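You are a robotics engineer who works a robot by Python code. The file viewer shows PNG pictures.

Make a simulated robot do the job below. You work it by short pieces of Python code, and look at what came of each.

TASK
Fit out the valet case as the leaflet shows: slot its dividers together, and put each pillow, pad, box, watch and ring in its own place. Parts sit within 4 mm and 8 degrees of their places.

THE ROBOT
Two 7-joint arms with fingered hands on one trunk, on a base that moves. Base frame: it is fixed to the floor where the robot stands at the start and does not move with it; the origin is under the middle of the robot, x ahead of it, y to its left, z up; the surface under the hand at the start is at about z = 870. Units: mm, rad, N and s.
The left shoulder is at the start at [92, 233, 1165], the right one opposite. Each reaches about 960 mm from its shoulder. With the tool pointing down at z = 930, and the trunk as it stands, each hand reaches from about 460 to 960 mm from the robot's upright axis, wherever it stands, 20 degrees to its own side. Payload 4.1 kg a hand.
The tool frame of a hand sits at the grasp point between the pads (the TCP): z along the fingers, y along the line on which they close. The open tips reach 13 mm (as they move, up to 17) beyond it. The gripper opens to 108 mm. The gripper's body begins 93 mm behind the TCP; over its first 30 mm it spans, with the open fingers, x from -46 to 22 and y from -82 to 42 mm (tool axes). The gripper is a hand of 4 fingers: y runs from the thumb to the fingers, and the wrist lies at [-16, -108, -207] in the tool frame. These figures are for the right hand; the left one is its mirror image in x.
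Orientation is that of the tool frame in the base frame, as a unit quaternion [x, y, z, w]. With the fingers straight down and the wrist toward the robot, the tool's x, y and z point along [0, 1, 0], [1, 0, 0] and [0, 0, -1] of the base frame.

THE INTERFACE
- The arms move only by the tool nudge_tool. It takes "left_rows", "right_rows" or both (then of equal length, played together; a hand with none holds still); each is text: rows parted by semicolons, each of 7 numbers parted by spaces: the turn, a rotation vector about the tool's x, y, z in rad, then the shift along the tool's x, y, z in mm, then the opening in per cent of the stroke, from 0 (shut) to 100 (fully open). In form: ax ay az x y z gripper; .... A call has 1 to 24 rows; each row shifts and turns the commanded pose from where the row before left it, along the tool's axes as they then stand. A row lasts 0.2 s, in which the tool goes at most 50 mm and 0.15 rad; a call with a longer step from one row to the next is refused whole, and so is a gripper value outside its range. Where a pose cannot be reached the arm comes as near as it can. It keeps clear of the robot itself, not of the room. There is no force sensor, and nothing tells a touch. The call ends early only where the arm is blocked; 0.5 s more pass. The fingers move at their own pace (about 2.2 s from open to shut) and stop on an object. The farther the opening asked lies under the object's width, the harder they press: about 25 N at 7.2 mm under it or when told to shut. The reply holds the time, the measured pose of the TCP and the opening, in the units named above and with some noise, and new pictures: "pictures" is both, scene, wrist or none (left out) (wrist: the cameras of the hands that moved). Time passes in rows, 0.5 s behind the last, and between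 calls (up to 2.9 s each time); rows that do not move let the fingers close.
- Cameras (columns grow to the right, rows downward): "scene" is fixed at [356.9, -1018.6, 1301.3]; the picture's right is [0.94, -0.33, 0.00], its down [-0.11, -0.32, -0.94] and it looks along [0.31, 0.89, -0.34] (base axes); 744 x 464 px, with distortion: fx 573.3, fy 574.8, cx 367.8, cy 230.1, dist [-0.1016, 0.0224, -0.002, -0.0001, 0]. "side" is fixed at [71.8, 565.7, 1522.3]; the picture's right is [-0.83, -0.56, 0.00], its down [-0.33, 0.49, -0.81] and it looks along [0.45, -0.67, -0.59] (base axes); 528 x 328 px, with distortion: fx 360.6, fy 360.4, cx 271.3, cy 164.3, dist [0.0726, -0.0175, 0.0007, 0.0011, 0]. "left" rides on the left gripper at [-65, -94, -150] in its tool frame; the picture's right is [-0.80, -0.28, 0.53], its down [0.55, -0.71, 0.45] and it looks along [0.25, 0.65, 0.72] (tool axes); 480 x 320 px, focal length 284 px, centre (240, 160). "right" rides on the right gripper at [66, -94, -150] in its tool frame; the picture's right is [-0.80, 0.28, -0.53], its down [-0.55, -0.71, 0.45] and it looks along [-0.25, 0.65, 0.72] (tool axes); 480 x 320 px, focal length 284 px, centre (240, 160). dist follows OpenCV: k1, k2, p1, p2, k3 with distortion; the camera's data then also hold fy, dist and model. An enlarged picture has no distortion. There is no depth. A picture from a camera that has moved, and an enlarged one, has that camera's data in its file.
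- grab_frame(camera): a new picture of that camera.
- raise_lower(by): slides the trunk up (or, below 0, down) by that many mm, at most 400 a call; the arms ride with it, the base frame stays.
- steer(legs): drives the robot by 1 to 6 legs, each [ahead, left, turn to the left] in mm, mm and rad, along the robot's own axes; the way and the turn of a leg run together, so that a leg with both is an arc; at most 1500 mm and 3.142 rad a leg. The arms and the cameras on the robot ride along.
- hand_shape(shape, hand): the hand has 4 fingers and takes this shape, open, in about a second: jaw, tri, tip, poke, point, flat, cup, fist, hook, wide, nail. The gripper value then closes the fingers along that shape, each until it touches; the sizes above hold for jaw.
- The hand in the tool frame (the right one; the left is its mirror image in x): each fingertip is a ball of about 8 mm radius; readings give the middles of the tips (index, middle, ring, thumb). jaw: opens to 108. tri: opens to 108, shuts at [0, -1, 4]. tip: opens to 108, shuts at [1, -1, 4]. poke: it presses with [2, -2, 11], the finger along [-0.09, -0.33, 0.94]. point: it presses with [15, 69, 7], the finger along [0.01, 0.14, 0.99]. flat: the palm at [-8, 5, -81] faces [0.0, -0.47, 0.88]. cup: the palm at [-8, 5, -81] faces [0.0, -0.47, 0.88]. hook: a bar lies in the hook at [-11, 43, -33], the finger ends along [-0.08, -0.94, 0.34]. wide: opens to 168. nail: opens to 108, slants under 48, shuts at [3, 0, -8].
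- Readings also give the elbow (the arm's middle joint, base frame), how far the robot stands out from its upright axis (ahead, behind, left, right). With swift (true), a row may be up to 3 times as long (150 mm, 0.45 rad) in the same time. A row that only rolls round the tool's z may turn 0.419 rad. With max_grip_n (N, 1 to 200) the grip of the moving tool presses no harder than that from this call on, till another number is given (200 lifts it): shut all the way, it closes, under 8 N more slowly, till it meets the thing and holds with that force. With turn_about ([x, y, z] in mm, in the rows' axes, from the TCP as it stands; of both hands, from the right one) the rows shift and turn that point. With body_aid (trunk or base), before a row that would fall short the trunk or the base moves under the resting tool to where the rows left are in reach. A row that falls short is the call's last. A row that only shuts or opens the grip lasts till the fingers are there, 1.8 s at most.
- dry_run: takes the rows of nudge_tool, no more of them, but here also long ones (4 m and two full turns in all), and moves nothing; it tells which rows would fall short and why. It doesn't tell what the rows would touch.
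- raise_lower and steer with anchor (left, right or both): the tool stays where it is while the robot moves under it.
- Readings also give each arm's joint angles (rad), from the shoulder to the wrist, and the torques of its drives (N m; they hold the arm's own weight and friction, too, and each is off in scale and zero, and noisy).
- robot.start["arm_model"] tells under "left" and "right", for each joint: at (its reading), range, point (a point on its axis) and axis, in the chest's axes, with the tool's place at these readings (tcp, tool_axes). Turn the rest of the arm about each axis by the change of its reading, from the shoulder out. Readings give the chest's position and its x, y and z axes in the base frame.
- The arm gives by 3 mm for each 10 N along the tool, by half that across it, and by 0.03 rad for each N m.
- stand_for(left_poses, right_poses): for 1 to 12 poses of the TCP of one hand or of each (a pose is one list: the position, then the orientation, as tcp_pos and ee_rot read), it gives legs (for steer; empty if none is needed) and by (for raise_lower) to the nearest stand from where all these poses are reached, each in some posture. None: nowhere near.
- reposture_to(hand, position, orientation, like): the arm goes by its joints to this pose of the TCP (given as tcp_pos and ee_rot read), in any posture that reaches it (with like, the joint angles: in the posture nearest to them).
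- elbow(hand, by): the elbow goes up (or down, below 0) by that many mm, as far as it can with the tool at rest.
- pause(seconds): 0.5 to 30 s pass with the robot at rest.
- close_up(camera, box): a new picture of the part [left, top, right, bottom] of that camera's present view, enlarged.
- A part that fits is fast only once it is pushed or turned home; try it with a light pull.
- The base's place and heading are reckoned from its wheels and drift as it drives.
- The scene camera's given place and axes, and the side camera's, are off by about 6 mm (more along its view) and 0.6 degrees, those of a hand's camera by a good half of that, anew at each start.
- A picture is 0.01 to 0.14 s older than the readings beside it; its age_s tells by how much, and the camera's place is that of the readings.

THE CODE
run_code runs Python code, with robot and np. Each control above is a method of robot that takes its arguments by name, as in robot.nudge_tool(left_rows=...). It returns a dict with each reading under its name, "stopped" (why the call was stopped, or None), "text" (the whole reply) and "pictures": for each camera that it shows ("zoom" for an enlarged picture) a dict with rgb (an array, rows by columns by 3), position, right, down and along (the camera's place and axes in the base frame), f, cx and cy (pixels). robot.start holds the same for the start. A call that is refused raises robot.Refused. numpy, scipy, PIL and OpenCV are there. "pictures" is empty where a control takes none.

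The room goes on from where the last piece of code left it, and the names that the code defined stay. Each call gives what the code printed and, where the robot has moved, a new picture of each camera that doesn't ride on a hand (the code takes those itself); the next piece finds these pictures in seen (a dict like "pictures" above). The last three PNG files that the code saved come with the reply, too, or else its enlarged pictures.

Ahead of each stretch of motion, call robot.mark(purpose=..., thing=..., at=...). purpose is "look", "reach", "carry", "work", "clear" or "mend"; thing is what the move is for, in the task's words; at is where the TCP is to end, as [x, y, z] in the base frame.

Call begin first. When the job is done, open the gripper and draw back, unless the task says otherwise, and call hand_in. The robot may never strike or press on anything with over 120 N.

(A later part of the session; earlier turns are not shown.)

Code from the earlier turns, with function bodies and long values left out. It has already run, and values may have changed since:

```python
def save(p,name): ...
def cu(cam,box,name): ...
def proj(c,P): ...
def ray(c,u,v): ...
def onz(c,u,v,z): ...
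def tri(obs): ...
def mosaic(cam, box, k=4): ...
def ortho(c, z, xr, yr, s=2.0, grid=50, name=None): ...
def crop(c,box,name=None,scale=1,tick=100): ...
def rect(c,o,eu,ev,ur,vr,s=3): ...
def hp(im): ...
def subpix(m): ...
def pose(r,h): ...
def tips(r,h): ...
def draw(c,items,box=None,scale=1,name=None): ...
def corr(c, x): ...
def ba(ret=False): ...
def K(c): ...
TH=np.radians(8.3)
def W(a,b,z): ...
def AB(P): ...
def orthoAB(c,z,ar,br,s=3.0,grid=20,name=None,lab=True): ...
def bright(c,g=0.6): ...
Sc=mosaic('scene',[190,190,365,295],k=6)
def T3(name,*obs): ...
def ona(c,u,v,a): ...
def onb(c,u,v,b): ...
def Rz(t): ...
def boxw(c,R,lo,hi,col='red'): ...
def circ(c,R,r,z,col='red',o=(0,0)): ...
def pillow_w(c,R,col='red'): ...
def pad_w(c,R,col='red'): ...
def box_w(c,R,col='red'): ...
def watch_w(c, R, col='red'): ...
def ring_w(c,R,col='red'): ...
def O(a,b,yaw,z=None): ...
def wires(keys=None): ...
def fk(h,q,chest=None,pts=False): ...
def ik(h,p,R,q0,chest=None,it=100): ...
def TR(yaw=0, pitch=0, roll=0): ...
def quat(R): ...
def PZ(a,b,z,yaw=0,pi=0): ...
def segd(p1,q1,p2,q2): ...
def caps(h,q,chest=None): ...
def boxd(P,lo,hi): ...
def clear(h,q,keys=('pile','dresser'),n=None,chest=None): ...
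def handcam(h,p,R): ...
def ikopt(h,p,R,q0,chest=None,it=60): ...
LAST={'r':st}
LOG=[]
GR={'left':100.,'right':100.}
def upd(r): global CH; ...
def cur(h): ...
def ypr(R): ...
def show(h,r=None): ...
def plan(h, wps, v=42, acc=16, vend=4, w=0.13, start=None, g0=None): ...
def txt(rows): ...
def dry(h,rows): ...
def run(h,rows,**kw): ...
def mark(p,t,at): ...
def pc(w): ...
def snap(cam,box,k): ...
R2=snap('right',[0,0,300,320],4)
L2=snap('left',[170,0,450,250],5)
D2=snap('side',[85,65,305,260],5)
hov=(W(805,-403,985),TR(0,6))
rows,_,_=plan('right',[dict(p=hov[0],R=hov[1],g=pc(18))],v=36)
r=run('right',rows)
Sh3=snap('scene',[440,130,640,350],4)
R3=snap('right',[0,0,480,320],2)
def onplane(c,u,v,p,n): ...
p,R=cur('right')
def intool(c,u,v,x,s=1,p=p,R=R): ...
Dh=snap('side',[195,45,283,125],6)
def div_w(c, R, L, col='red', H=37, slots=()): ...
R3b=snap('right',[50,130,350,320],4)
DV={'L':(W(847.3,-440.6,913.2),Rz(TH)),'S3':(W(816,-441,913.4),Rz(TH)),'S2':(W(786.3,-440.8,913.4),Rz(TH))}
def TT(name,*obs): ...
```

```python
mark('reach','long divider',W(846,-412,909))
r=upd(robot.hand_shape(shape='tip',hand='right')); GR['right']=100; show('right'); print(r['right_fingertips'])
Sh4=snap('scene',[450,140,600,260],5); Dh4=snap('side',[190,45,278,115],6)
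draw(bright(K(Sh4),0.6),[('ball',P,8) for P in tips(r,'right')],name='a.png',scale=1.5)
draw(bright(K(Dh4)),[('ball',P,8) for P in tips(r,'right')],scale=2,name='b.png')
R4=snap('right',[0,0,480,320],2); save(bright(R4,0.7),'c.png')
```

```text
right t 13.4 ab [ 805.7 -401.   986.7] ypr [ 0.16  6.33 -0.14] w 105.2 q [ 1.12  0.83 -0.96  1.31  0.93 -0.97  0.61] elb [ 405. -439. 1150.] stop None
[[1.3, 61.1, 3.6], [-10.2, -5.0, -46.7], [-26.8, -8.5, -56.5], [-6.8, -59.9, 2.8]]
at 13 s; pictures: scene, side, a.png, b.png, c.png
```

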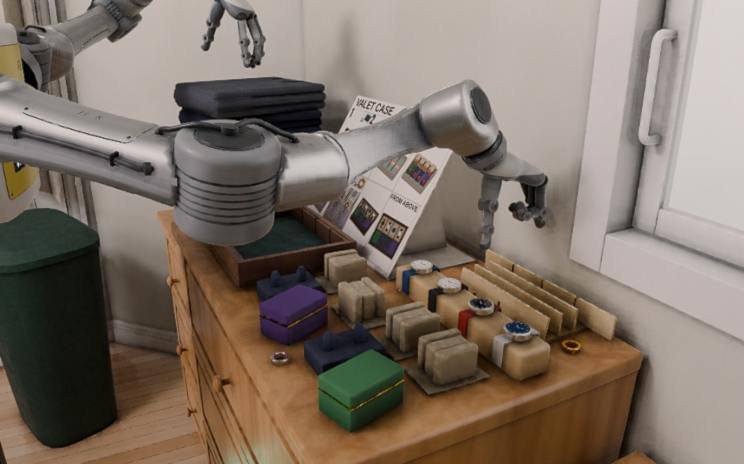

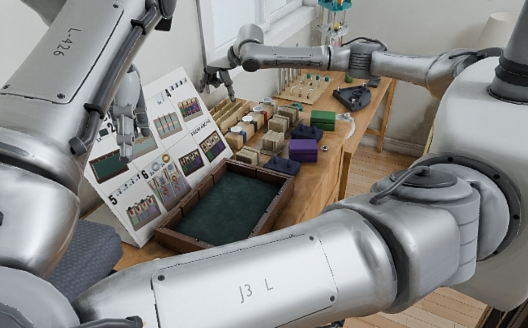

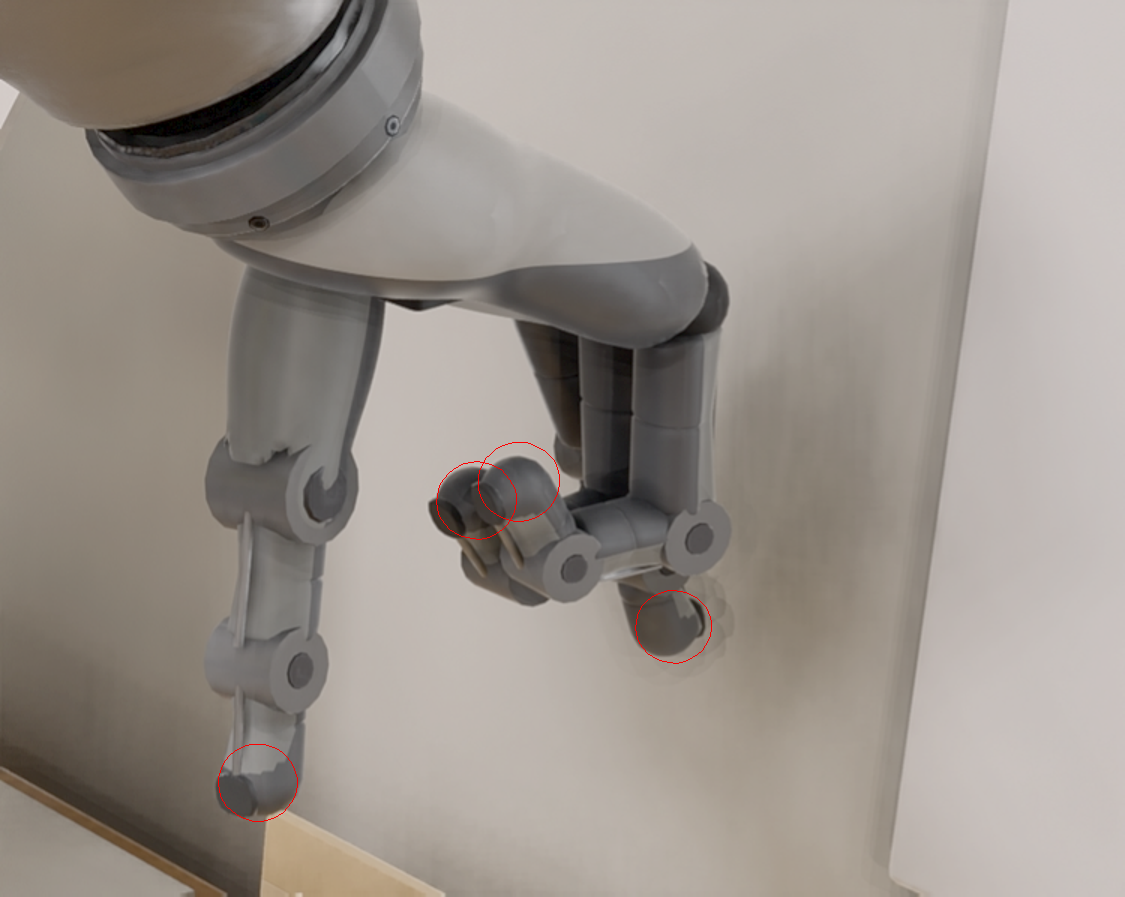

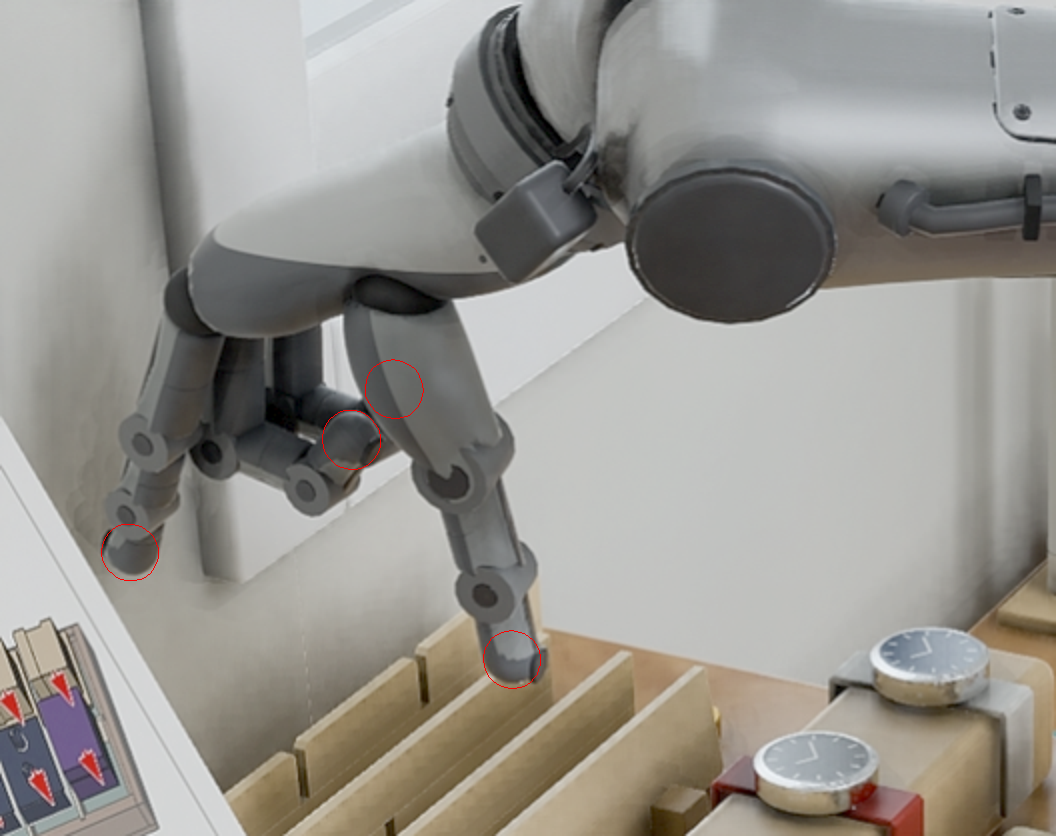

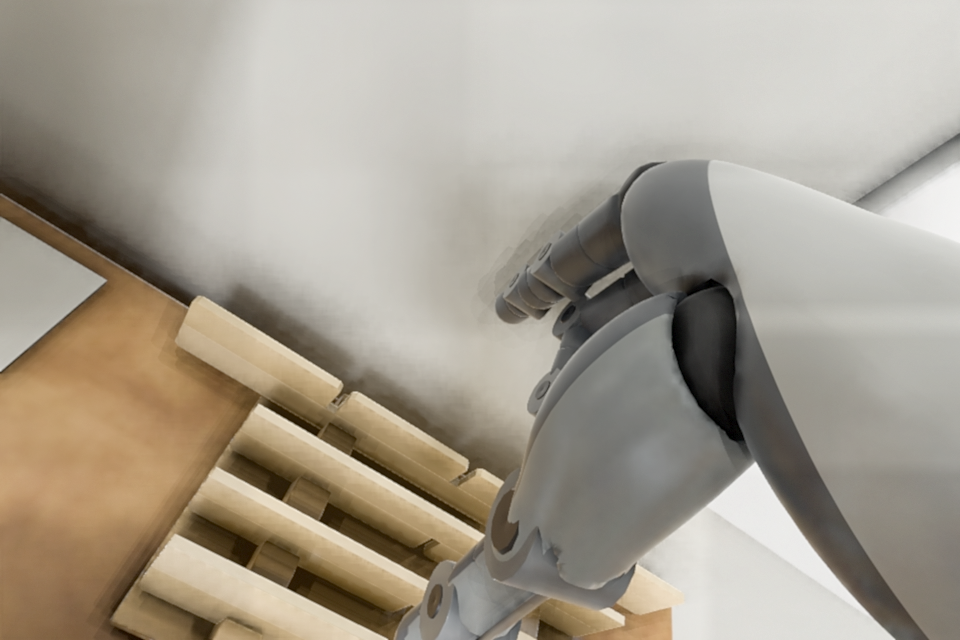

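```python
p,R=cur('right')
for x in (-42,-44): print('ring PIP c',*intool(Sh4,700,538,x,1.5,p,R),'out',*intool(Sh4,732,533,x,1.5,p,R),'MCP out',*intool(Sh4,730,297,x,1.5,p,R),'DIP',*intool(Sh4,574,569,x+5,1.5,p,R))
TT('mid PIP',(Dh4,208,455,2),(R4,565,318,1)); TT('mid DIP',(Dh4,307,491,2),(R4,539,392,1))
TT('idx PIP',(Dh4,141,445,2),(R4,543,255,1))
for x in (-28,-35): print(intool(Dh4,268,412,x,2,p,R))
for roll in (0,15,20,30):
    R_=TR(0,5,roll); pT=W(846.5,-440.5,909)
    pts_=np.array([[-44,35,-42],[-44,32,-50],[-44,31,-70],[-44,33,-90],[-30,36,-42],[-22,42,-36],[-22,40,-45],[-22,42,-85],[-10,42,-36],[10,40,-38]])
    print(roll,AB(pT+pts_@R_.T).round(0).tolist())
    for nm,pp in (('pick',pT),('place',W(531,-29,912)),('hover',W(531,-29,975))):
        q,e1,e2,m=ikopt('right',pp,TR(0,5 if nm=='pick' else 0,roll),LAST['r']['right_joint angles'],it=25); print('   ',nm,q.round(2),round(e1,1),m.min().round(2),fk('right',q,None,True)[2][3].round(0))
```

```text
ring PIP c [-42.   26.1 -39.6] [ 827.3 -442.8 1029.1] out [-42.   34.8 -38.4] [ 836.1 -442.8 1028.9] MCP out [-42.   32.3 -90. ] [ 827.9 -442.7 1079.8] DIP [-37.   -2.8 -39. ] [ 798.6 -437.9 1025.3]
ring PIP c [-44.   24.2 -40.8] [ 825.3 -444.8 1030. ] out [-44.   32.8 -39.6] [ 834.  -444.8 1029.8] MCP out [-44.   30.3 -91. ] [ 825.9 -444.7 1080.6] DIP [-39.   -4.7 -40.1] [ 796.7 -439.9 1026.2]
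mid PIP [ -2.9  36.6 -31.9] [0.8, 0.8]
mid DIP [  0.2   2.6 -32.9] [0.3, 0.3]
idx PIP [ 15.1  46.9 -39.1] [0.8, 0.8]
(array([-28. ,  33.3, -36.8]), array([ 834.8, -428.8, 1027.1]))
(array([-35. ,  37.8, -32.8]), array([ 839.7, -435.8, 1023.5]))
0 [[878.0, -485.0, 954.0], [874.0, -485.0, 962.0], [871.0, -484.0, 981.0], [872.0, -485.0, 1002.0], [879.0, -471.0, 954.0], [885.0, -463.0, 949.0], [882.0, -463.0, 957.0], [881.0, -463.0, 997.0], [885.0, -451.0, 949.0], [883.0, -431.0, 950.0]]
    pick [ 1.16  0.63 -0.99  0.79  1.1  -0.77  0.27] 0.0 0.76 [ 437. -366. 1131.]
    place [ 1.3   0.55 -1.56  2.17  0.59 -1.54  1.83] 0.0 0.35 [ 456. -322. 1152.]
    hover [ 1.48  0.6  -1.55  2.23  0.76 -1.52  1.88] 0.0 0.28 [ 465. -321. 1225.]
15 [[879.0, -494.0, 941.0], [875.0, -496.0, 949.0], [872.0, -501.0, 968.0], [873.0, -506.0, 987.0], [880.0, -480.0, 945.0], [886.0, -471.0, 942.0], [883.0, -473.0, 950.0], [882.0, -484.0, 989.0], [886.0, -459.0, 945.0], [883.0, -441.0, 952.0]]
    pick [ 1.26  0.54 -0.87  0.39  1.57 -0.8  -0.19] 2.1 0.36 [ 456. -325. 1156.]
    place [ 0.95  0.58 -1.26  2.19  0.43 -1.46  1.65] 0.0 0.32 [ 399. -369. 1044.]
    hover [ 1.14  0.65 -1.27  2.27  0.6  -1.47  1.76] 0.0 0.24 [ 430. -373. 1118.]
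20 [[879.0, -496.0, 936.0], [876.0, -499.0, 944.0], [873.0, -506.0, 962.0], [873.0, -513.0, 981.0], [880.0, -483.0, 941.0], [886.0, -473.0, 939.0], [883.0, -477.0, 947.0], [882.0, -490.0, 985.0], [886.0, -462.0, 943.0], [883.0, -444.0, 951.0]]
    pick [ 1.25  0.52 -0.74  0.34  1.6  -0.86 -0.28] 17.0 0.3 [ 457. -322. 1156.]
    place [ 0.86  0.58 -1.19  2.2   0.4  -1.39  1.62] 0.0 0.31 [ 380. -379. 1020.]
    hover [ 1.03  0.64 -1.18  2.28  0.55 -1.44  1.71] 0.0 0.23 [ 413. -383. 1083.]
30 [[880.0, -500.0, 926.0], [877.0, -504.0, 933.0], [874.0, -514.0, 950.0], [874.0, -524.0, 968.0], [881.0, -487.0, 933.0], [887.0, -478.0, 933.0], [884.0, -482.0, 940.0], [883.0, -502.0, 975.0], [886.0, -467.0, 939.0], [883.0, -451.0, 950.0]]
    pick [ 1.18  0.55 -0.52  0.41  1.57 -0.96 -0.28] 38.9 0.38 [ 447. -342. 1137.]
    place [ 0.73  0.6  -1.09  2.2   0.38 -1.24  1.59] 0.0 0.31 [ 345. -397.  989.]
    hover [ 0.86  0.64 -1.05  2.29  0.51 -1.32  1.66] 0.0 0.23 [ 378. -400. 1034.]
at 13 s; pictures: none, as the robot has not moved
```

```python
rows,_,_=plan('right',[dict(p=W(812,-410,955),R=TR(0,7),g=pc(11),v=5,r=12),dict(p=W(841,-413,932),v=9)],vend=3); print(len(rows),dry('right',rows)['text'])
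mark('reach','long divider',W(844.5,-413,912))
r=run('right',rows); print(r['right_fingertips'])
Sh5=snap('scene',[480,190,604,300],6); Dh5=snap('side',[190,75,278,130],6); R5=snap('right',[120,130,340,290],4)
ov=sum([div_w(*DV[k],289 if k=='L' else 200,'lime') for k in DV],[])+[('ball',P,8) for P in tips(r,'right')[[0,3]]]
draw(bright(K(Sh5),0.6),ov,name='a.png',scale=1.5); draw(bright(K(Dh5)),ov,scale=2,name='b.png'); draw(bright(K(R5),0.7),ov,name='c.png',scale=1.2)
```

```text
11 every row is in reach
right fingertips at the last pose, as now bent (base frame): [[951.0, -278.0, 936.0], [882.0, -300.0, 977.0], [880.0, -317.0, 988.0], [834.0, -303.0, 922.0]]
right t 16.1 ab [ 841.9 -412.8  931.3] ypr [0.14 6.84 0.15] w 10.5 q [ 1.12  0.7  -0.98  1.03  0.96 -0.82  0.47] elb [ 424. -398. 1128.] stop None
[[0.5, 11.0, 4.6], [-9.0, -4.1, -50.2], [-27.4, -7.8, -60.2], [0.8, -13.5, 2.3]]
at 16 s; pictures: scene, side, a.png, b.png, c.png
```

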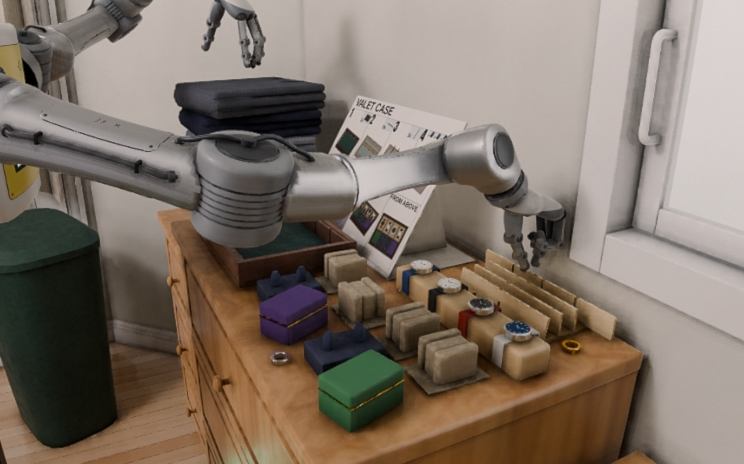

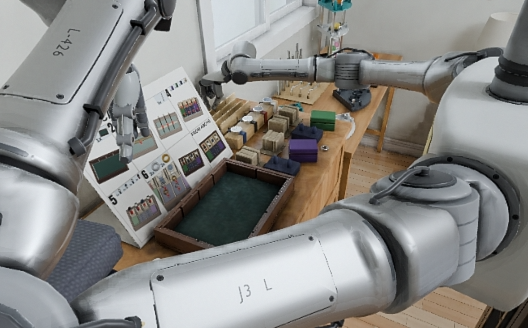

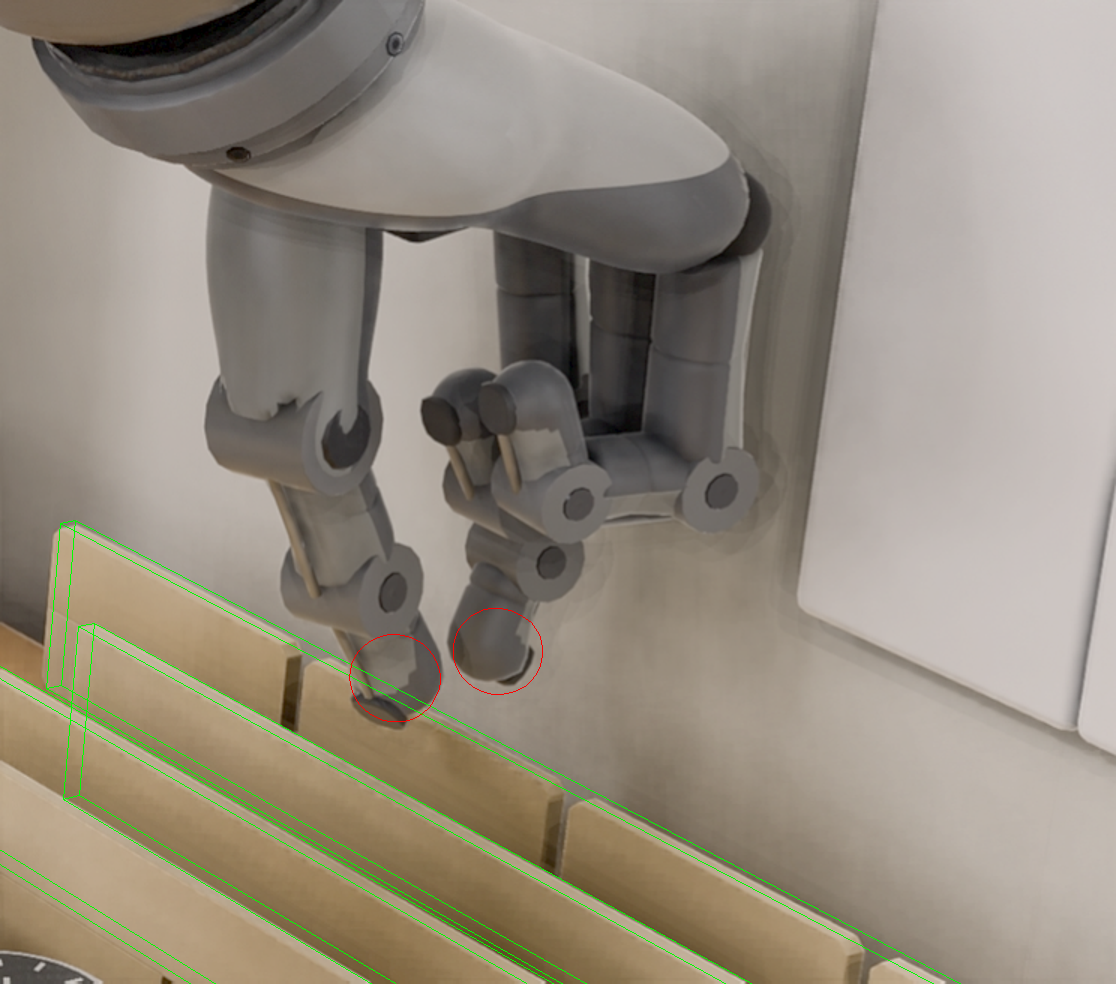

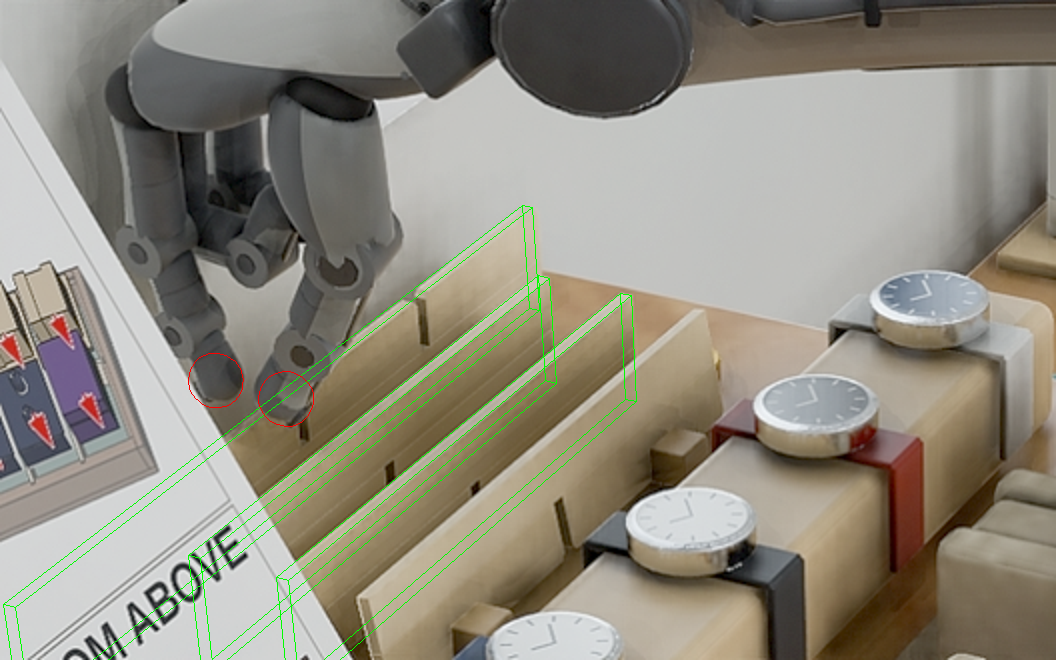

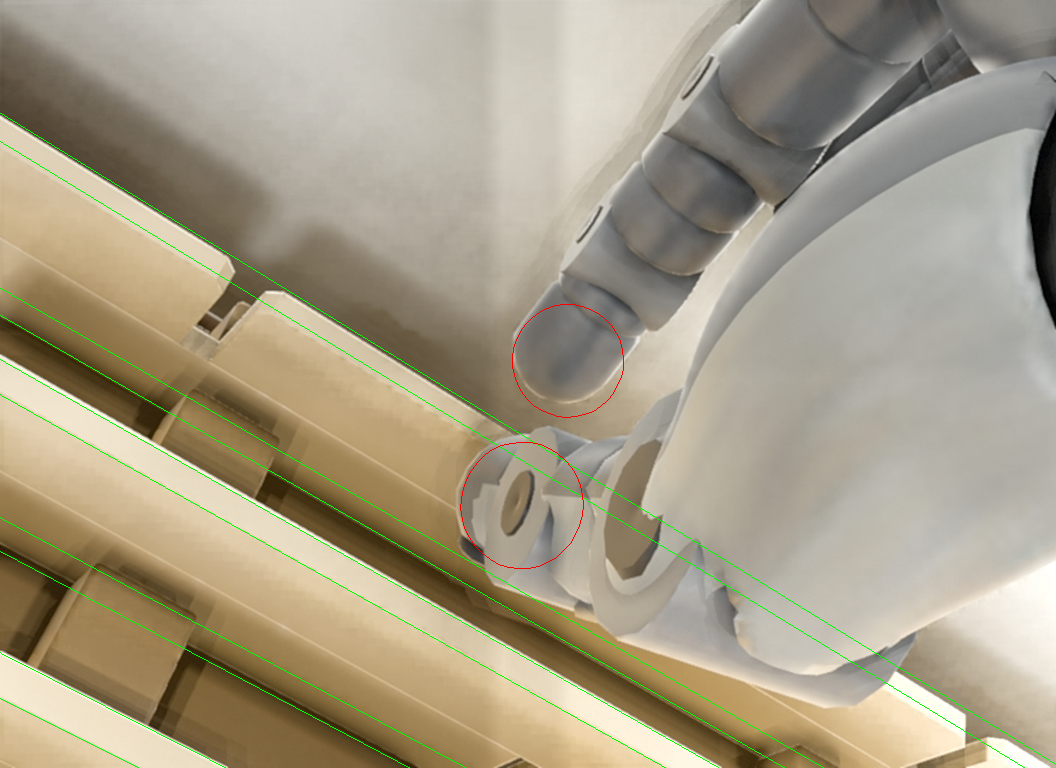

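```python
p,R=cur('right')
print('ring PIP c',*intool(Sh5,721,491,-43,1.5,p,R))
TT('idx PIP',(Dh5,139,252,2),(R5,696,78,1.2)); TT('idx DIP',(Dh5,174,335,2),(R5,589,224,1.2)); TT('th IP',(Dh5,301,354,2),(R5,517,503,1.2))
print('mid DIP',*intool(Dh5,245,263,0.5,2,p,R))
draw(bright(K(Dh5),0.5),[],box=[40,60,170,220],scale=6,name='a.png')
# divider top edges seen by the hand camera
for u,v in [(0,118),(150,212),(330,325),(480,420)]: print(AB(onz(K(R5),u/1.2,v/1.2,913.2)).round(1))
for u,v in [(0,357),(300,533),(600,715)]: print(AB(onz(K(R5),u/1.2,v/1.2,913.2)).round(1))
```

```text
ring PIP c [-43.   20.9 -41.3] [ 857.8 -455.8  974.7]
idx PIP [ 15.3  27.5 -39.2] [0.0, 0.0]
idx DIP [ 12.2  18.2 -14.1] [0.5, 0.5]
th IP [ 11.8 -25.8 -21.8] [0.7, 0.7]
mid DIP [  0.5   1.1 -37.8] [ 838.6 -412.4  968.9]
[ 848.4 -329.3  913.2]
[ 848.2 -352.3  913.2]
[ 847.9 -381.8  913.2]
[ 847.5 -408.1  913.2]
[ 818.4 -346.9  913.2]
[ 817.7 -389.8  913.2]
[ 816.2 -438.4  913.2]
at 16 s; pictures: a.png
```

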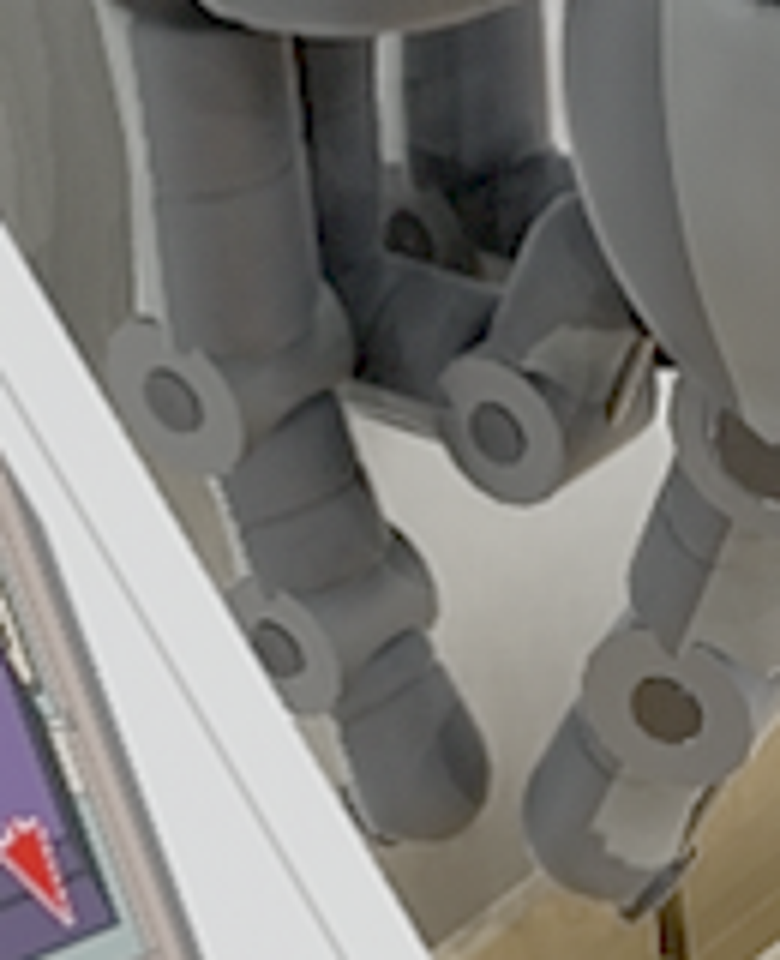

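```python
def hold(g,n=1): return np.array([[0,0,0,0,0,0,g]]*n,float)
rows,_,_=plan('right',[dict(p=W(845.3,-415,926),R=TR(0,5),r=3,v=6),dict(p=W(845.3,-415,909),v=7)],vend=3)
rows=np.vstack([rows,hold(GR['right']),hold(0,2)]); print(len(rows))
mark('reach','long divider',W(845.3,-415,909))
r=run('right',rows); print(r['right_fingertips'])
Sh6=snap('scene',[470,225,630,350],5); R6=snap('right',[40,100,340,290],3)
ov=sum([div_w(*DV[k],289 if k=='L' else 200,'lime') for k in DV],[])+[('ball',P,8) for P in tips(r,'right')[[0,3]]]
draw(bright(K(Sh6),0.7),ov,name='a.png',scale=1.4); draw(bright(K(R6),0.8),ov,name='c.png',scale=1.2)
```

```text
8
right t 18.7 ab [ 844.5 -415.7  909.2] ypr [-0.2   4.97  0.22] w 1.9 q [ 1.13  0.65 -0.99  0.93  0.99 -0.8   0.42] elb [ 427. -382. 1124.] stop None
[[1.6, 5.2, 4.0], [-8.7, -3.7, -54.6], [-26.9, -7.8, -63.9], [1.6, -7.1, 1.8]]
at 19 s; pictures: scene, side, a.png, c.png
```

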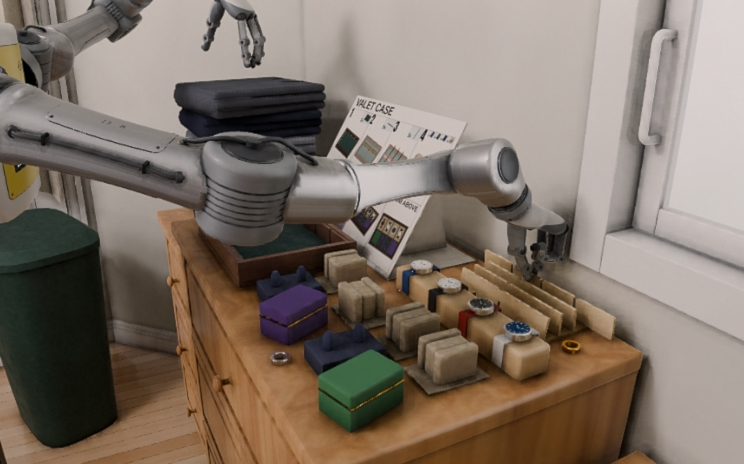

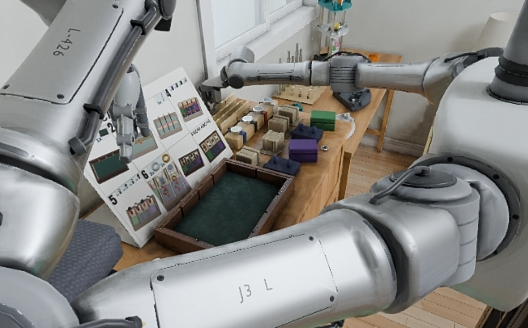

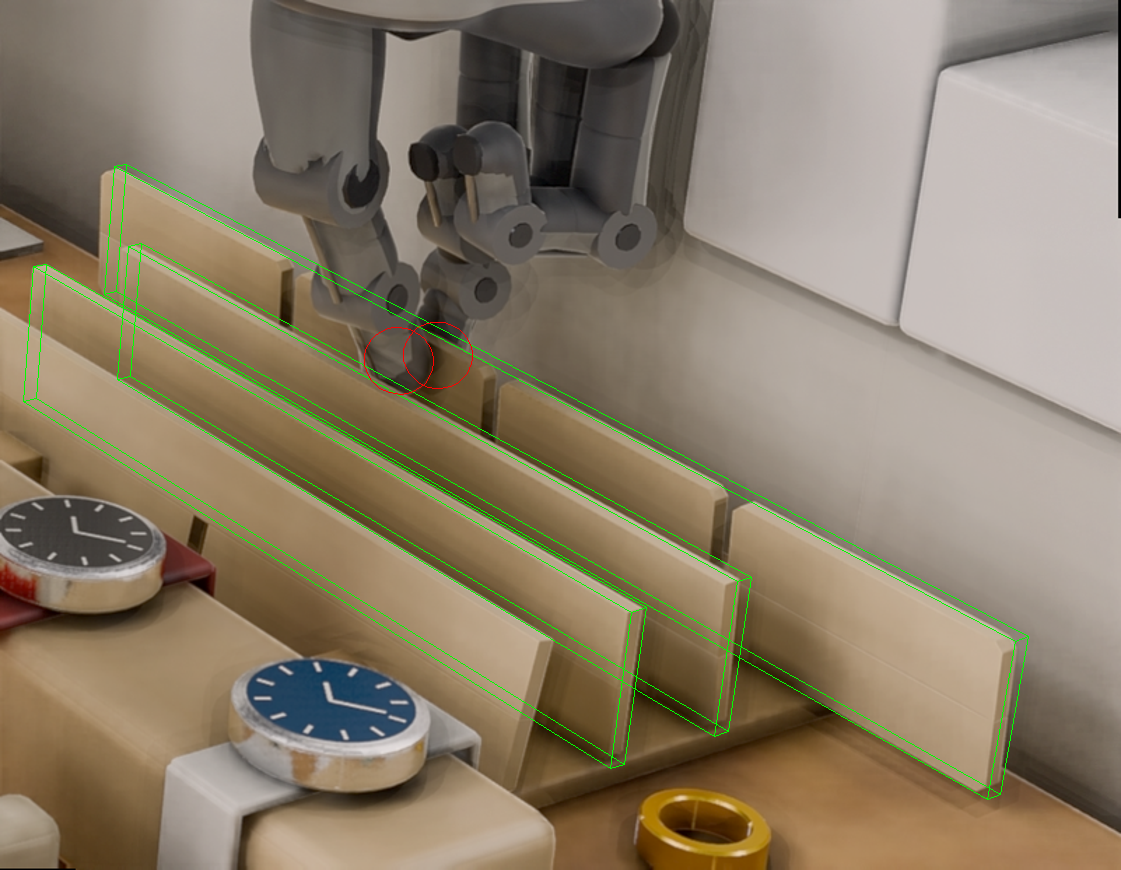

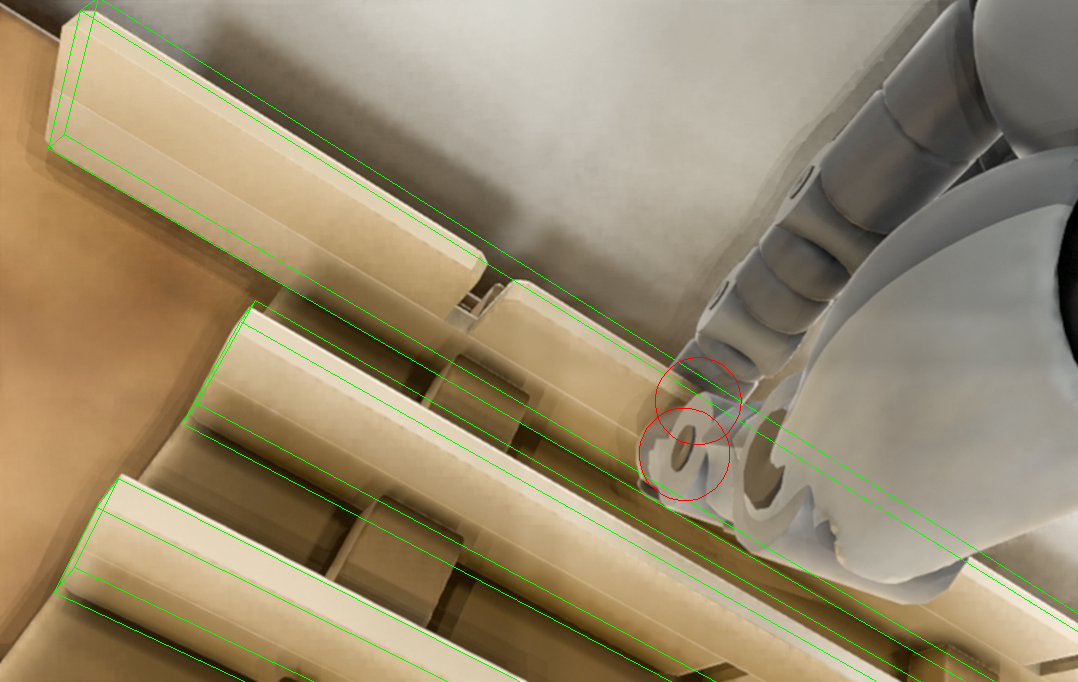

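```python
rows,_,_=plan('right',[dict(p=W(843,-415.5,935),v=10,r=10),dict(p=W(825,-415,985),v=20)],vend=5); print(len(rows))
mark('carry','long divider',W(531,-4,915))
r=run('right',rows)
S7=snap('scene',[460,190,630,330],4); R7=snap('right',[40,100,400,320],3)
p6,R6_=pose(LOG[-2],'right'); p,R=cur('right')
cL=p+R@(R6_.T@(W(843.5,-440.6,913.2)-p6)); RL=R@R6_.T@Rz(TH)
ov=div_w(cL,RL,289,'lime')
draw(bright(K(S7),0.7),ov,name='a.png',scale=1.4); draw(bright(K(R7),0.8),ov,name='c.png',scale=1.1)
```

```text
6
right t 20.4 ab [ 824.4 -415.9  985.3] ypr [-0.19  5.04  0.13] w 0.7 q [ 1.16  0.78 -0.97  1.17  1.   -0.95  0.51] elb [ 418. -419. 1156.] stop None
at 20 s; pictures: scene, side, a.png, c.png
```

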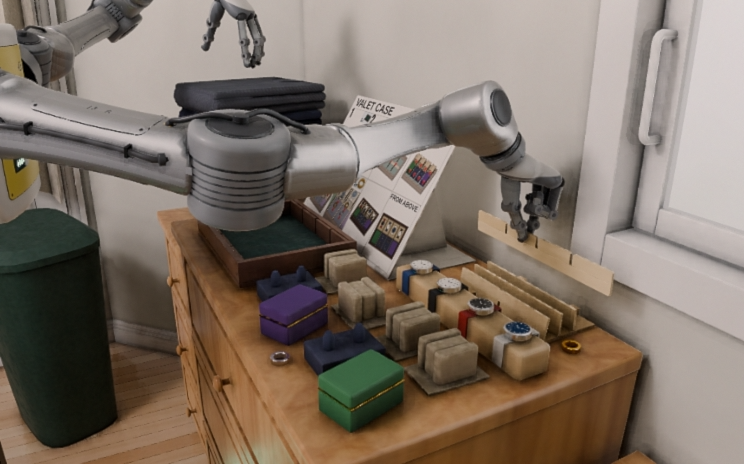

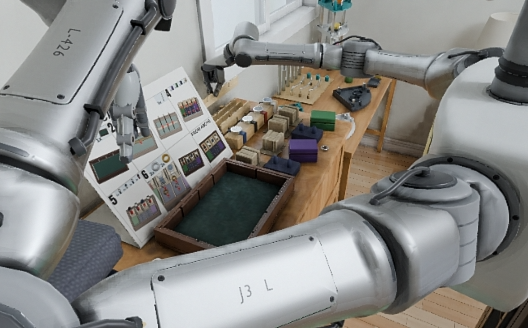

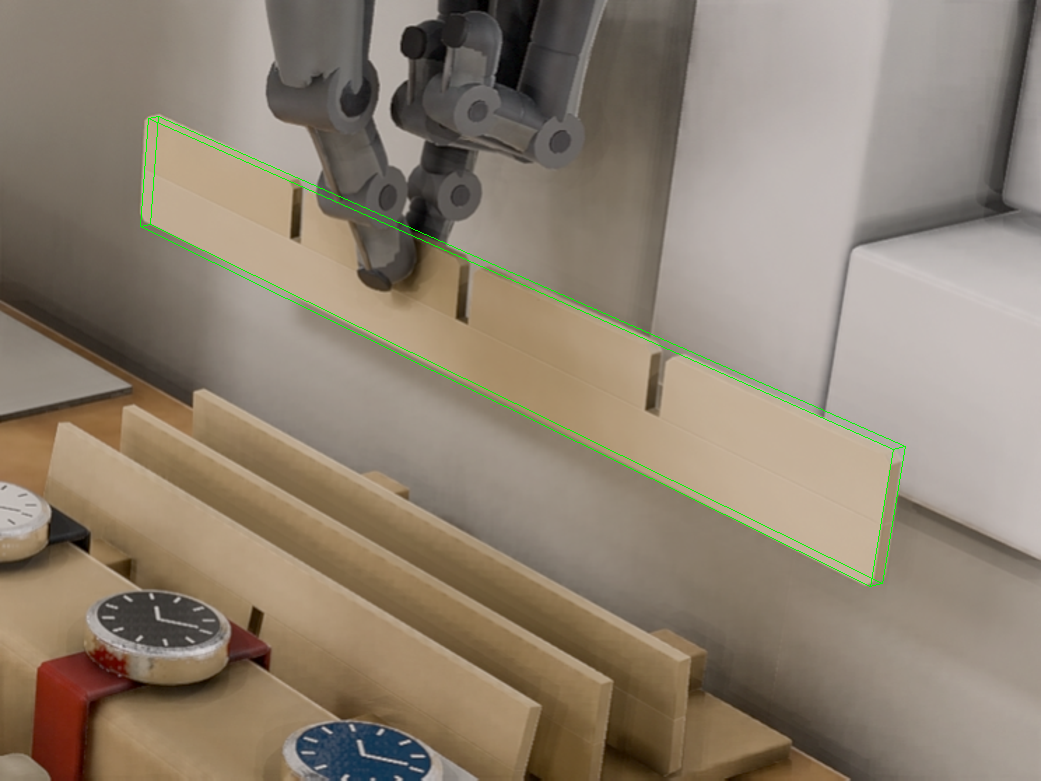

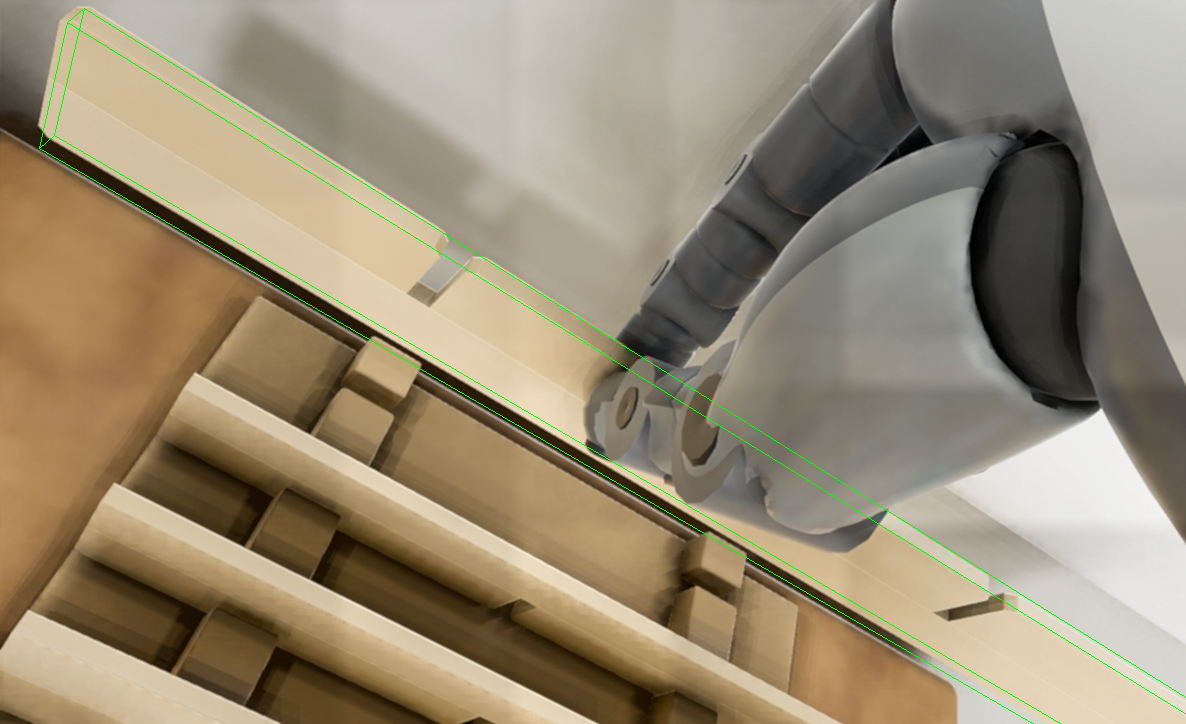

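```python
CP=dict(a=531,b=-25,yaw=0.6,z=923,A=110.5,B=155,t=9.5,tl=6,dz=2,g=6,pitch=70,zf=880)
def case_edges(q):
    c=W(q['a'],q['b'],0); R=Rz(TH+np.radians(q['yaw'])); A,B,t,tl,z=q['A'],q['B'],q['t'],q['tl'],q['z']; zl=z-q['dz']; g=q['g']/2; pi=q['pitch']; zf=q['zf']
    E={}
    def add(n,p1,p2): E[n]=(c+R@np.array(p1),c+R@np.array(p2))
    for s,nm in((1,'F'),(-1,'N')):
        add('o'+nm,[s*A,-B,z],[s*A,B,z]); add('i'+nm,[s*(A-t),-B+t,z],[s*(A-t),B-t,z])
        add('l'+nm,[s*(A-t-tl),-B+t+tl,zl],[s*(A-t-tl),B-t-tl,zl]); add('f'+nm,[s*(A-t-tl),-B+t+tl,zf],[s*(A-t-tl),B-t-tl,zf])
        for k in(-1,0,1):
            for e in(-1,1):
                add('g%s%d%d'%(nm,k,e),[s*(A-t-tl),k*pi+e*g,zl-2],[s*(A-t-tl),k*pi+e*g,zf]); add('t%s%d%d'%(nm,k,e),[s*(A-t-tl),k*pi+e*g,zl],[s*(A-t),k*pi+e*g,zl])
    for s,nm in((1,'L'),(-1,'R')):
        add('o'+nm,[-A,s*B,z],[A,s*B,z]); add('i'+nm,[-A+t,s*(B-t),z],[A-t,s*(B-t),z])
        add('l'+nm,[-A+t+tl,s*(B-t-tl),zl],[A-t-tl,s*(B-t-tl),zl]); add('f'+nm,[-A+t+tl,s*(B-t-tl),zf],[A-t-tl,s*(B-t-tl),zf])
        for e in(-1,1):
            add('g%s%d'%(nm,e),[e*g,s*(B-t-tl),zl-2],[e*g,s*(B-t-tl),zf]); add('t%s%d'%(nm,e),[e*g,s*(B-t-tl),zl],[e*g,s*(B-t),zl])
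    return E
def case_w(q=None,col='cyan',keys=None): return [('line',list(e),col) for k,e in case_edges(q or CP).items() if keys is None or k[0] in keys]
def around(c,pts,m=30):
    uv=proj(c,np.array(pts)); lo=uv.min(0)-m; hi=uv.max(0)+m; H_,W_=c['rgb'].shape[:2]
    return [max(0,lo[0]),max(0,lo[1]),min(W_,hi[0]),min(H_,hi[1])]
cb=[W(a,b,z) for a in(418,643) for b in(-182,132) for z in (872,923)]
draw(bright(K(L2),0.55),case_w(),box=around(K(L2),cb),scale=1.4,name='a.png')
draw(bright(K(D2),0.6),case_w(),box=around(K(D2),cb),scale=1.6,name='b.png')
draw(bright(K(Sc),0.6),case_w(),scale=1.3,name='c.png')
```

```text
at 20 s; pictures: a.png, b.png, c.png
```

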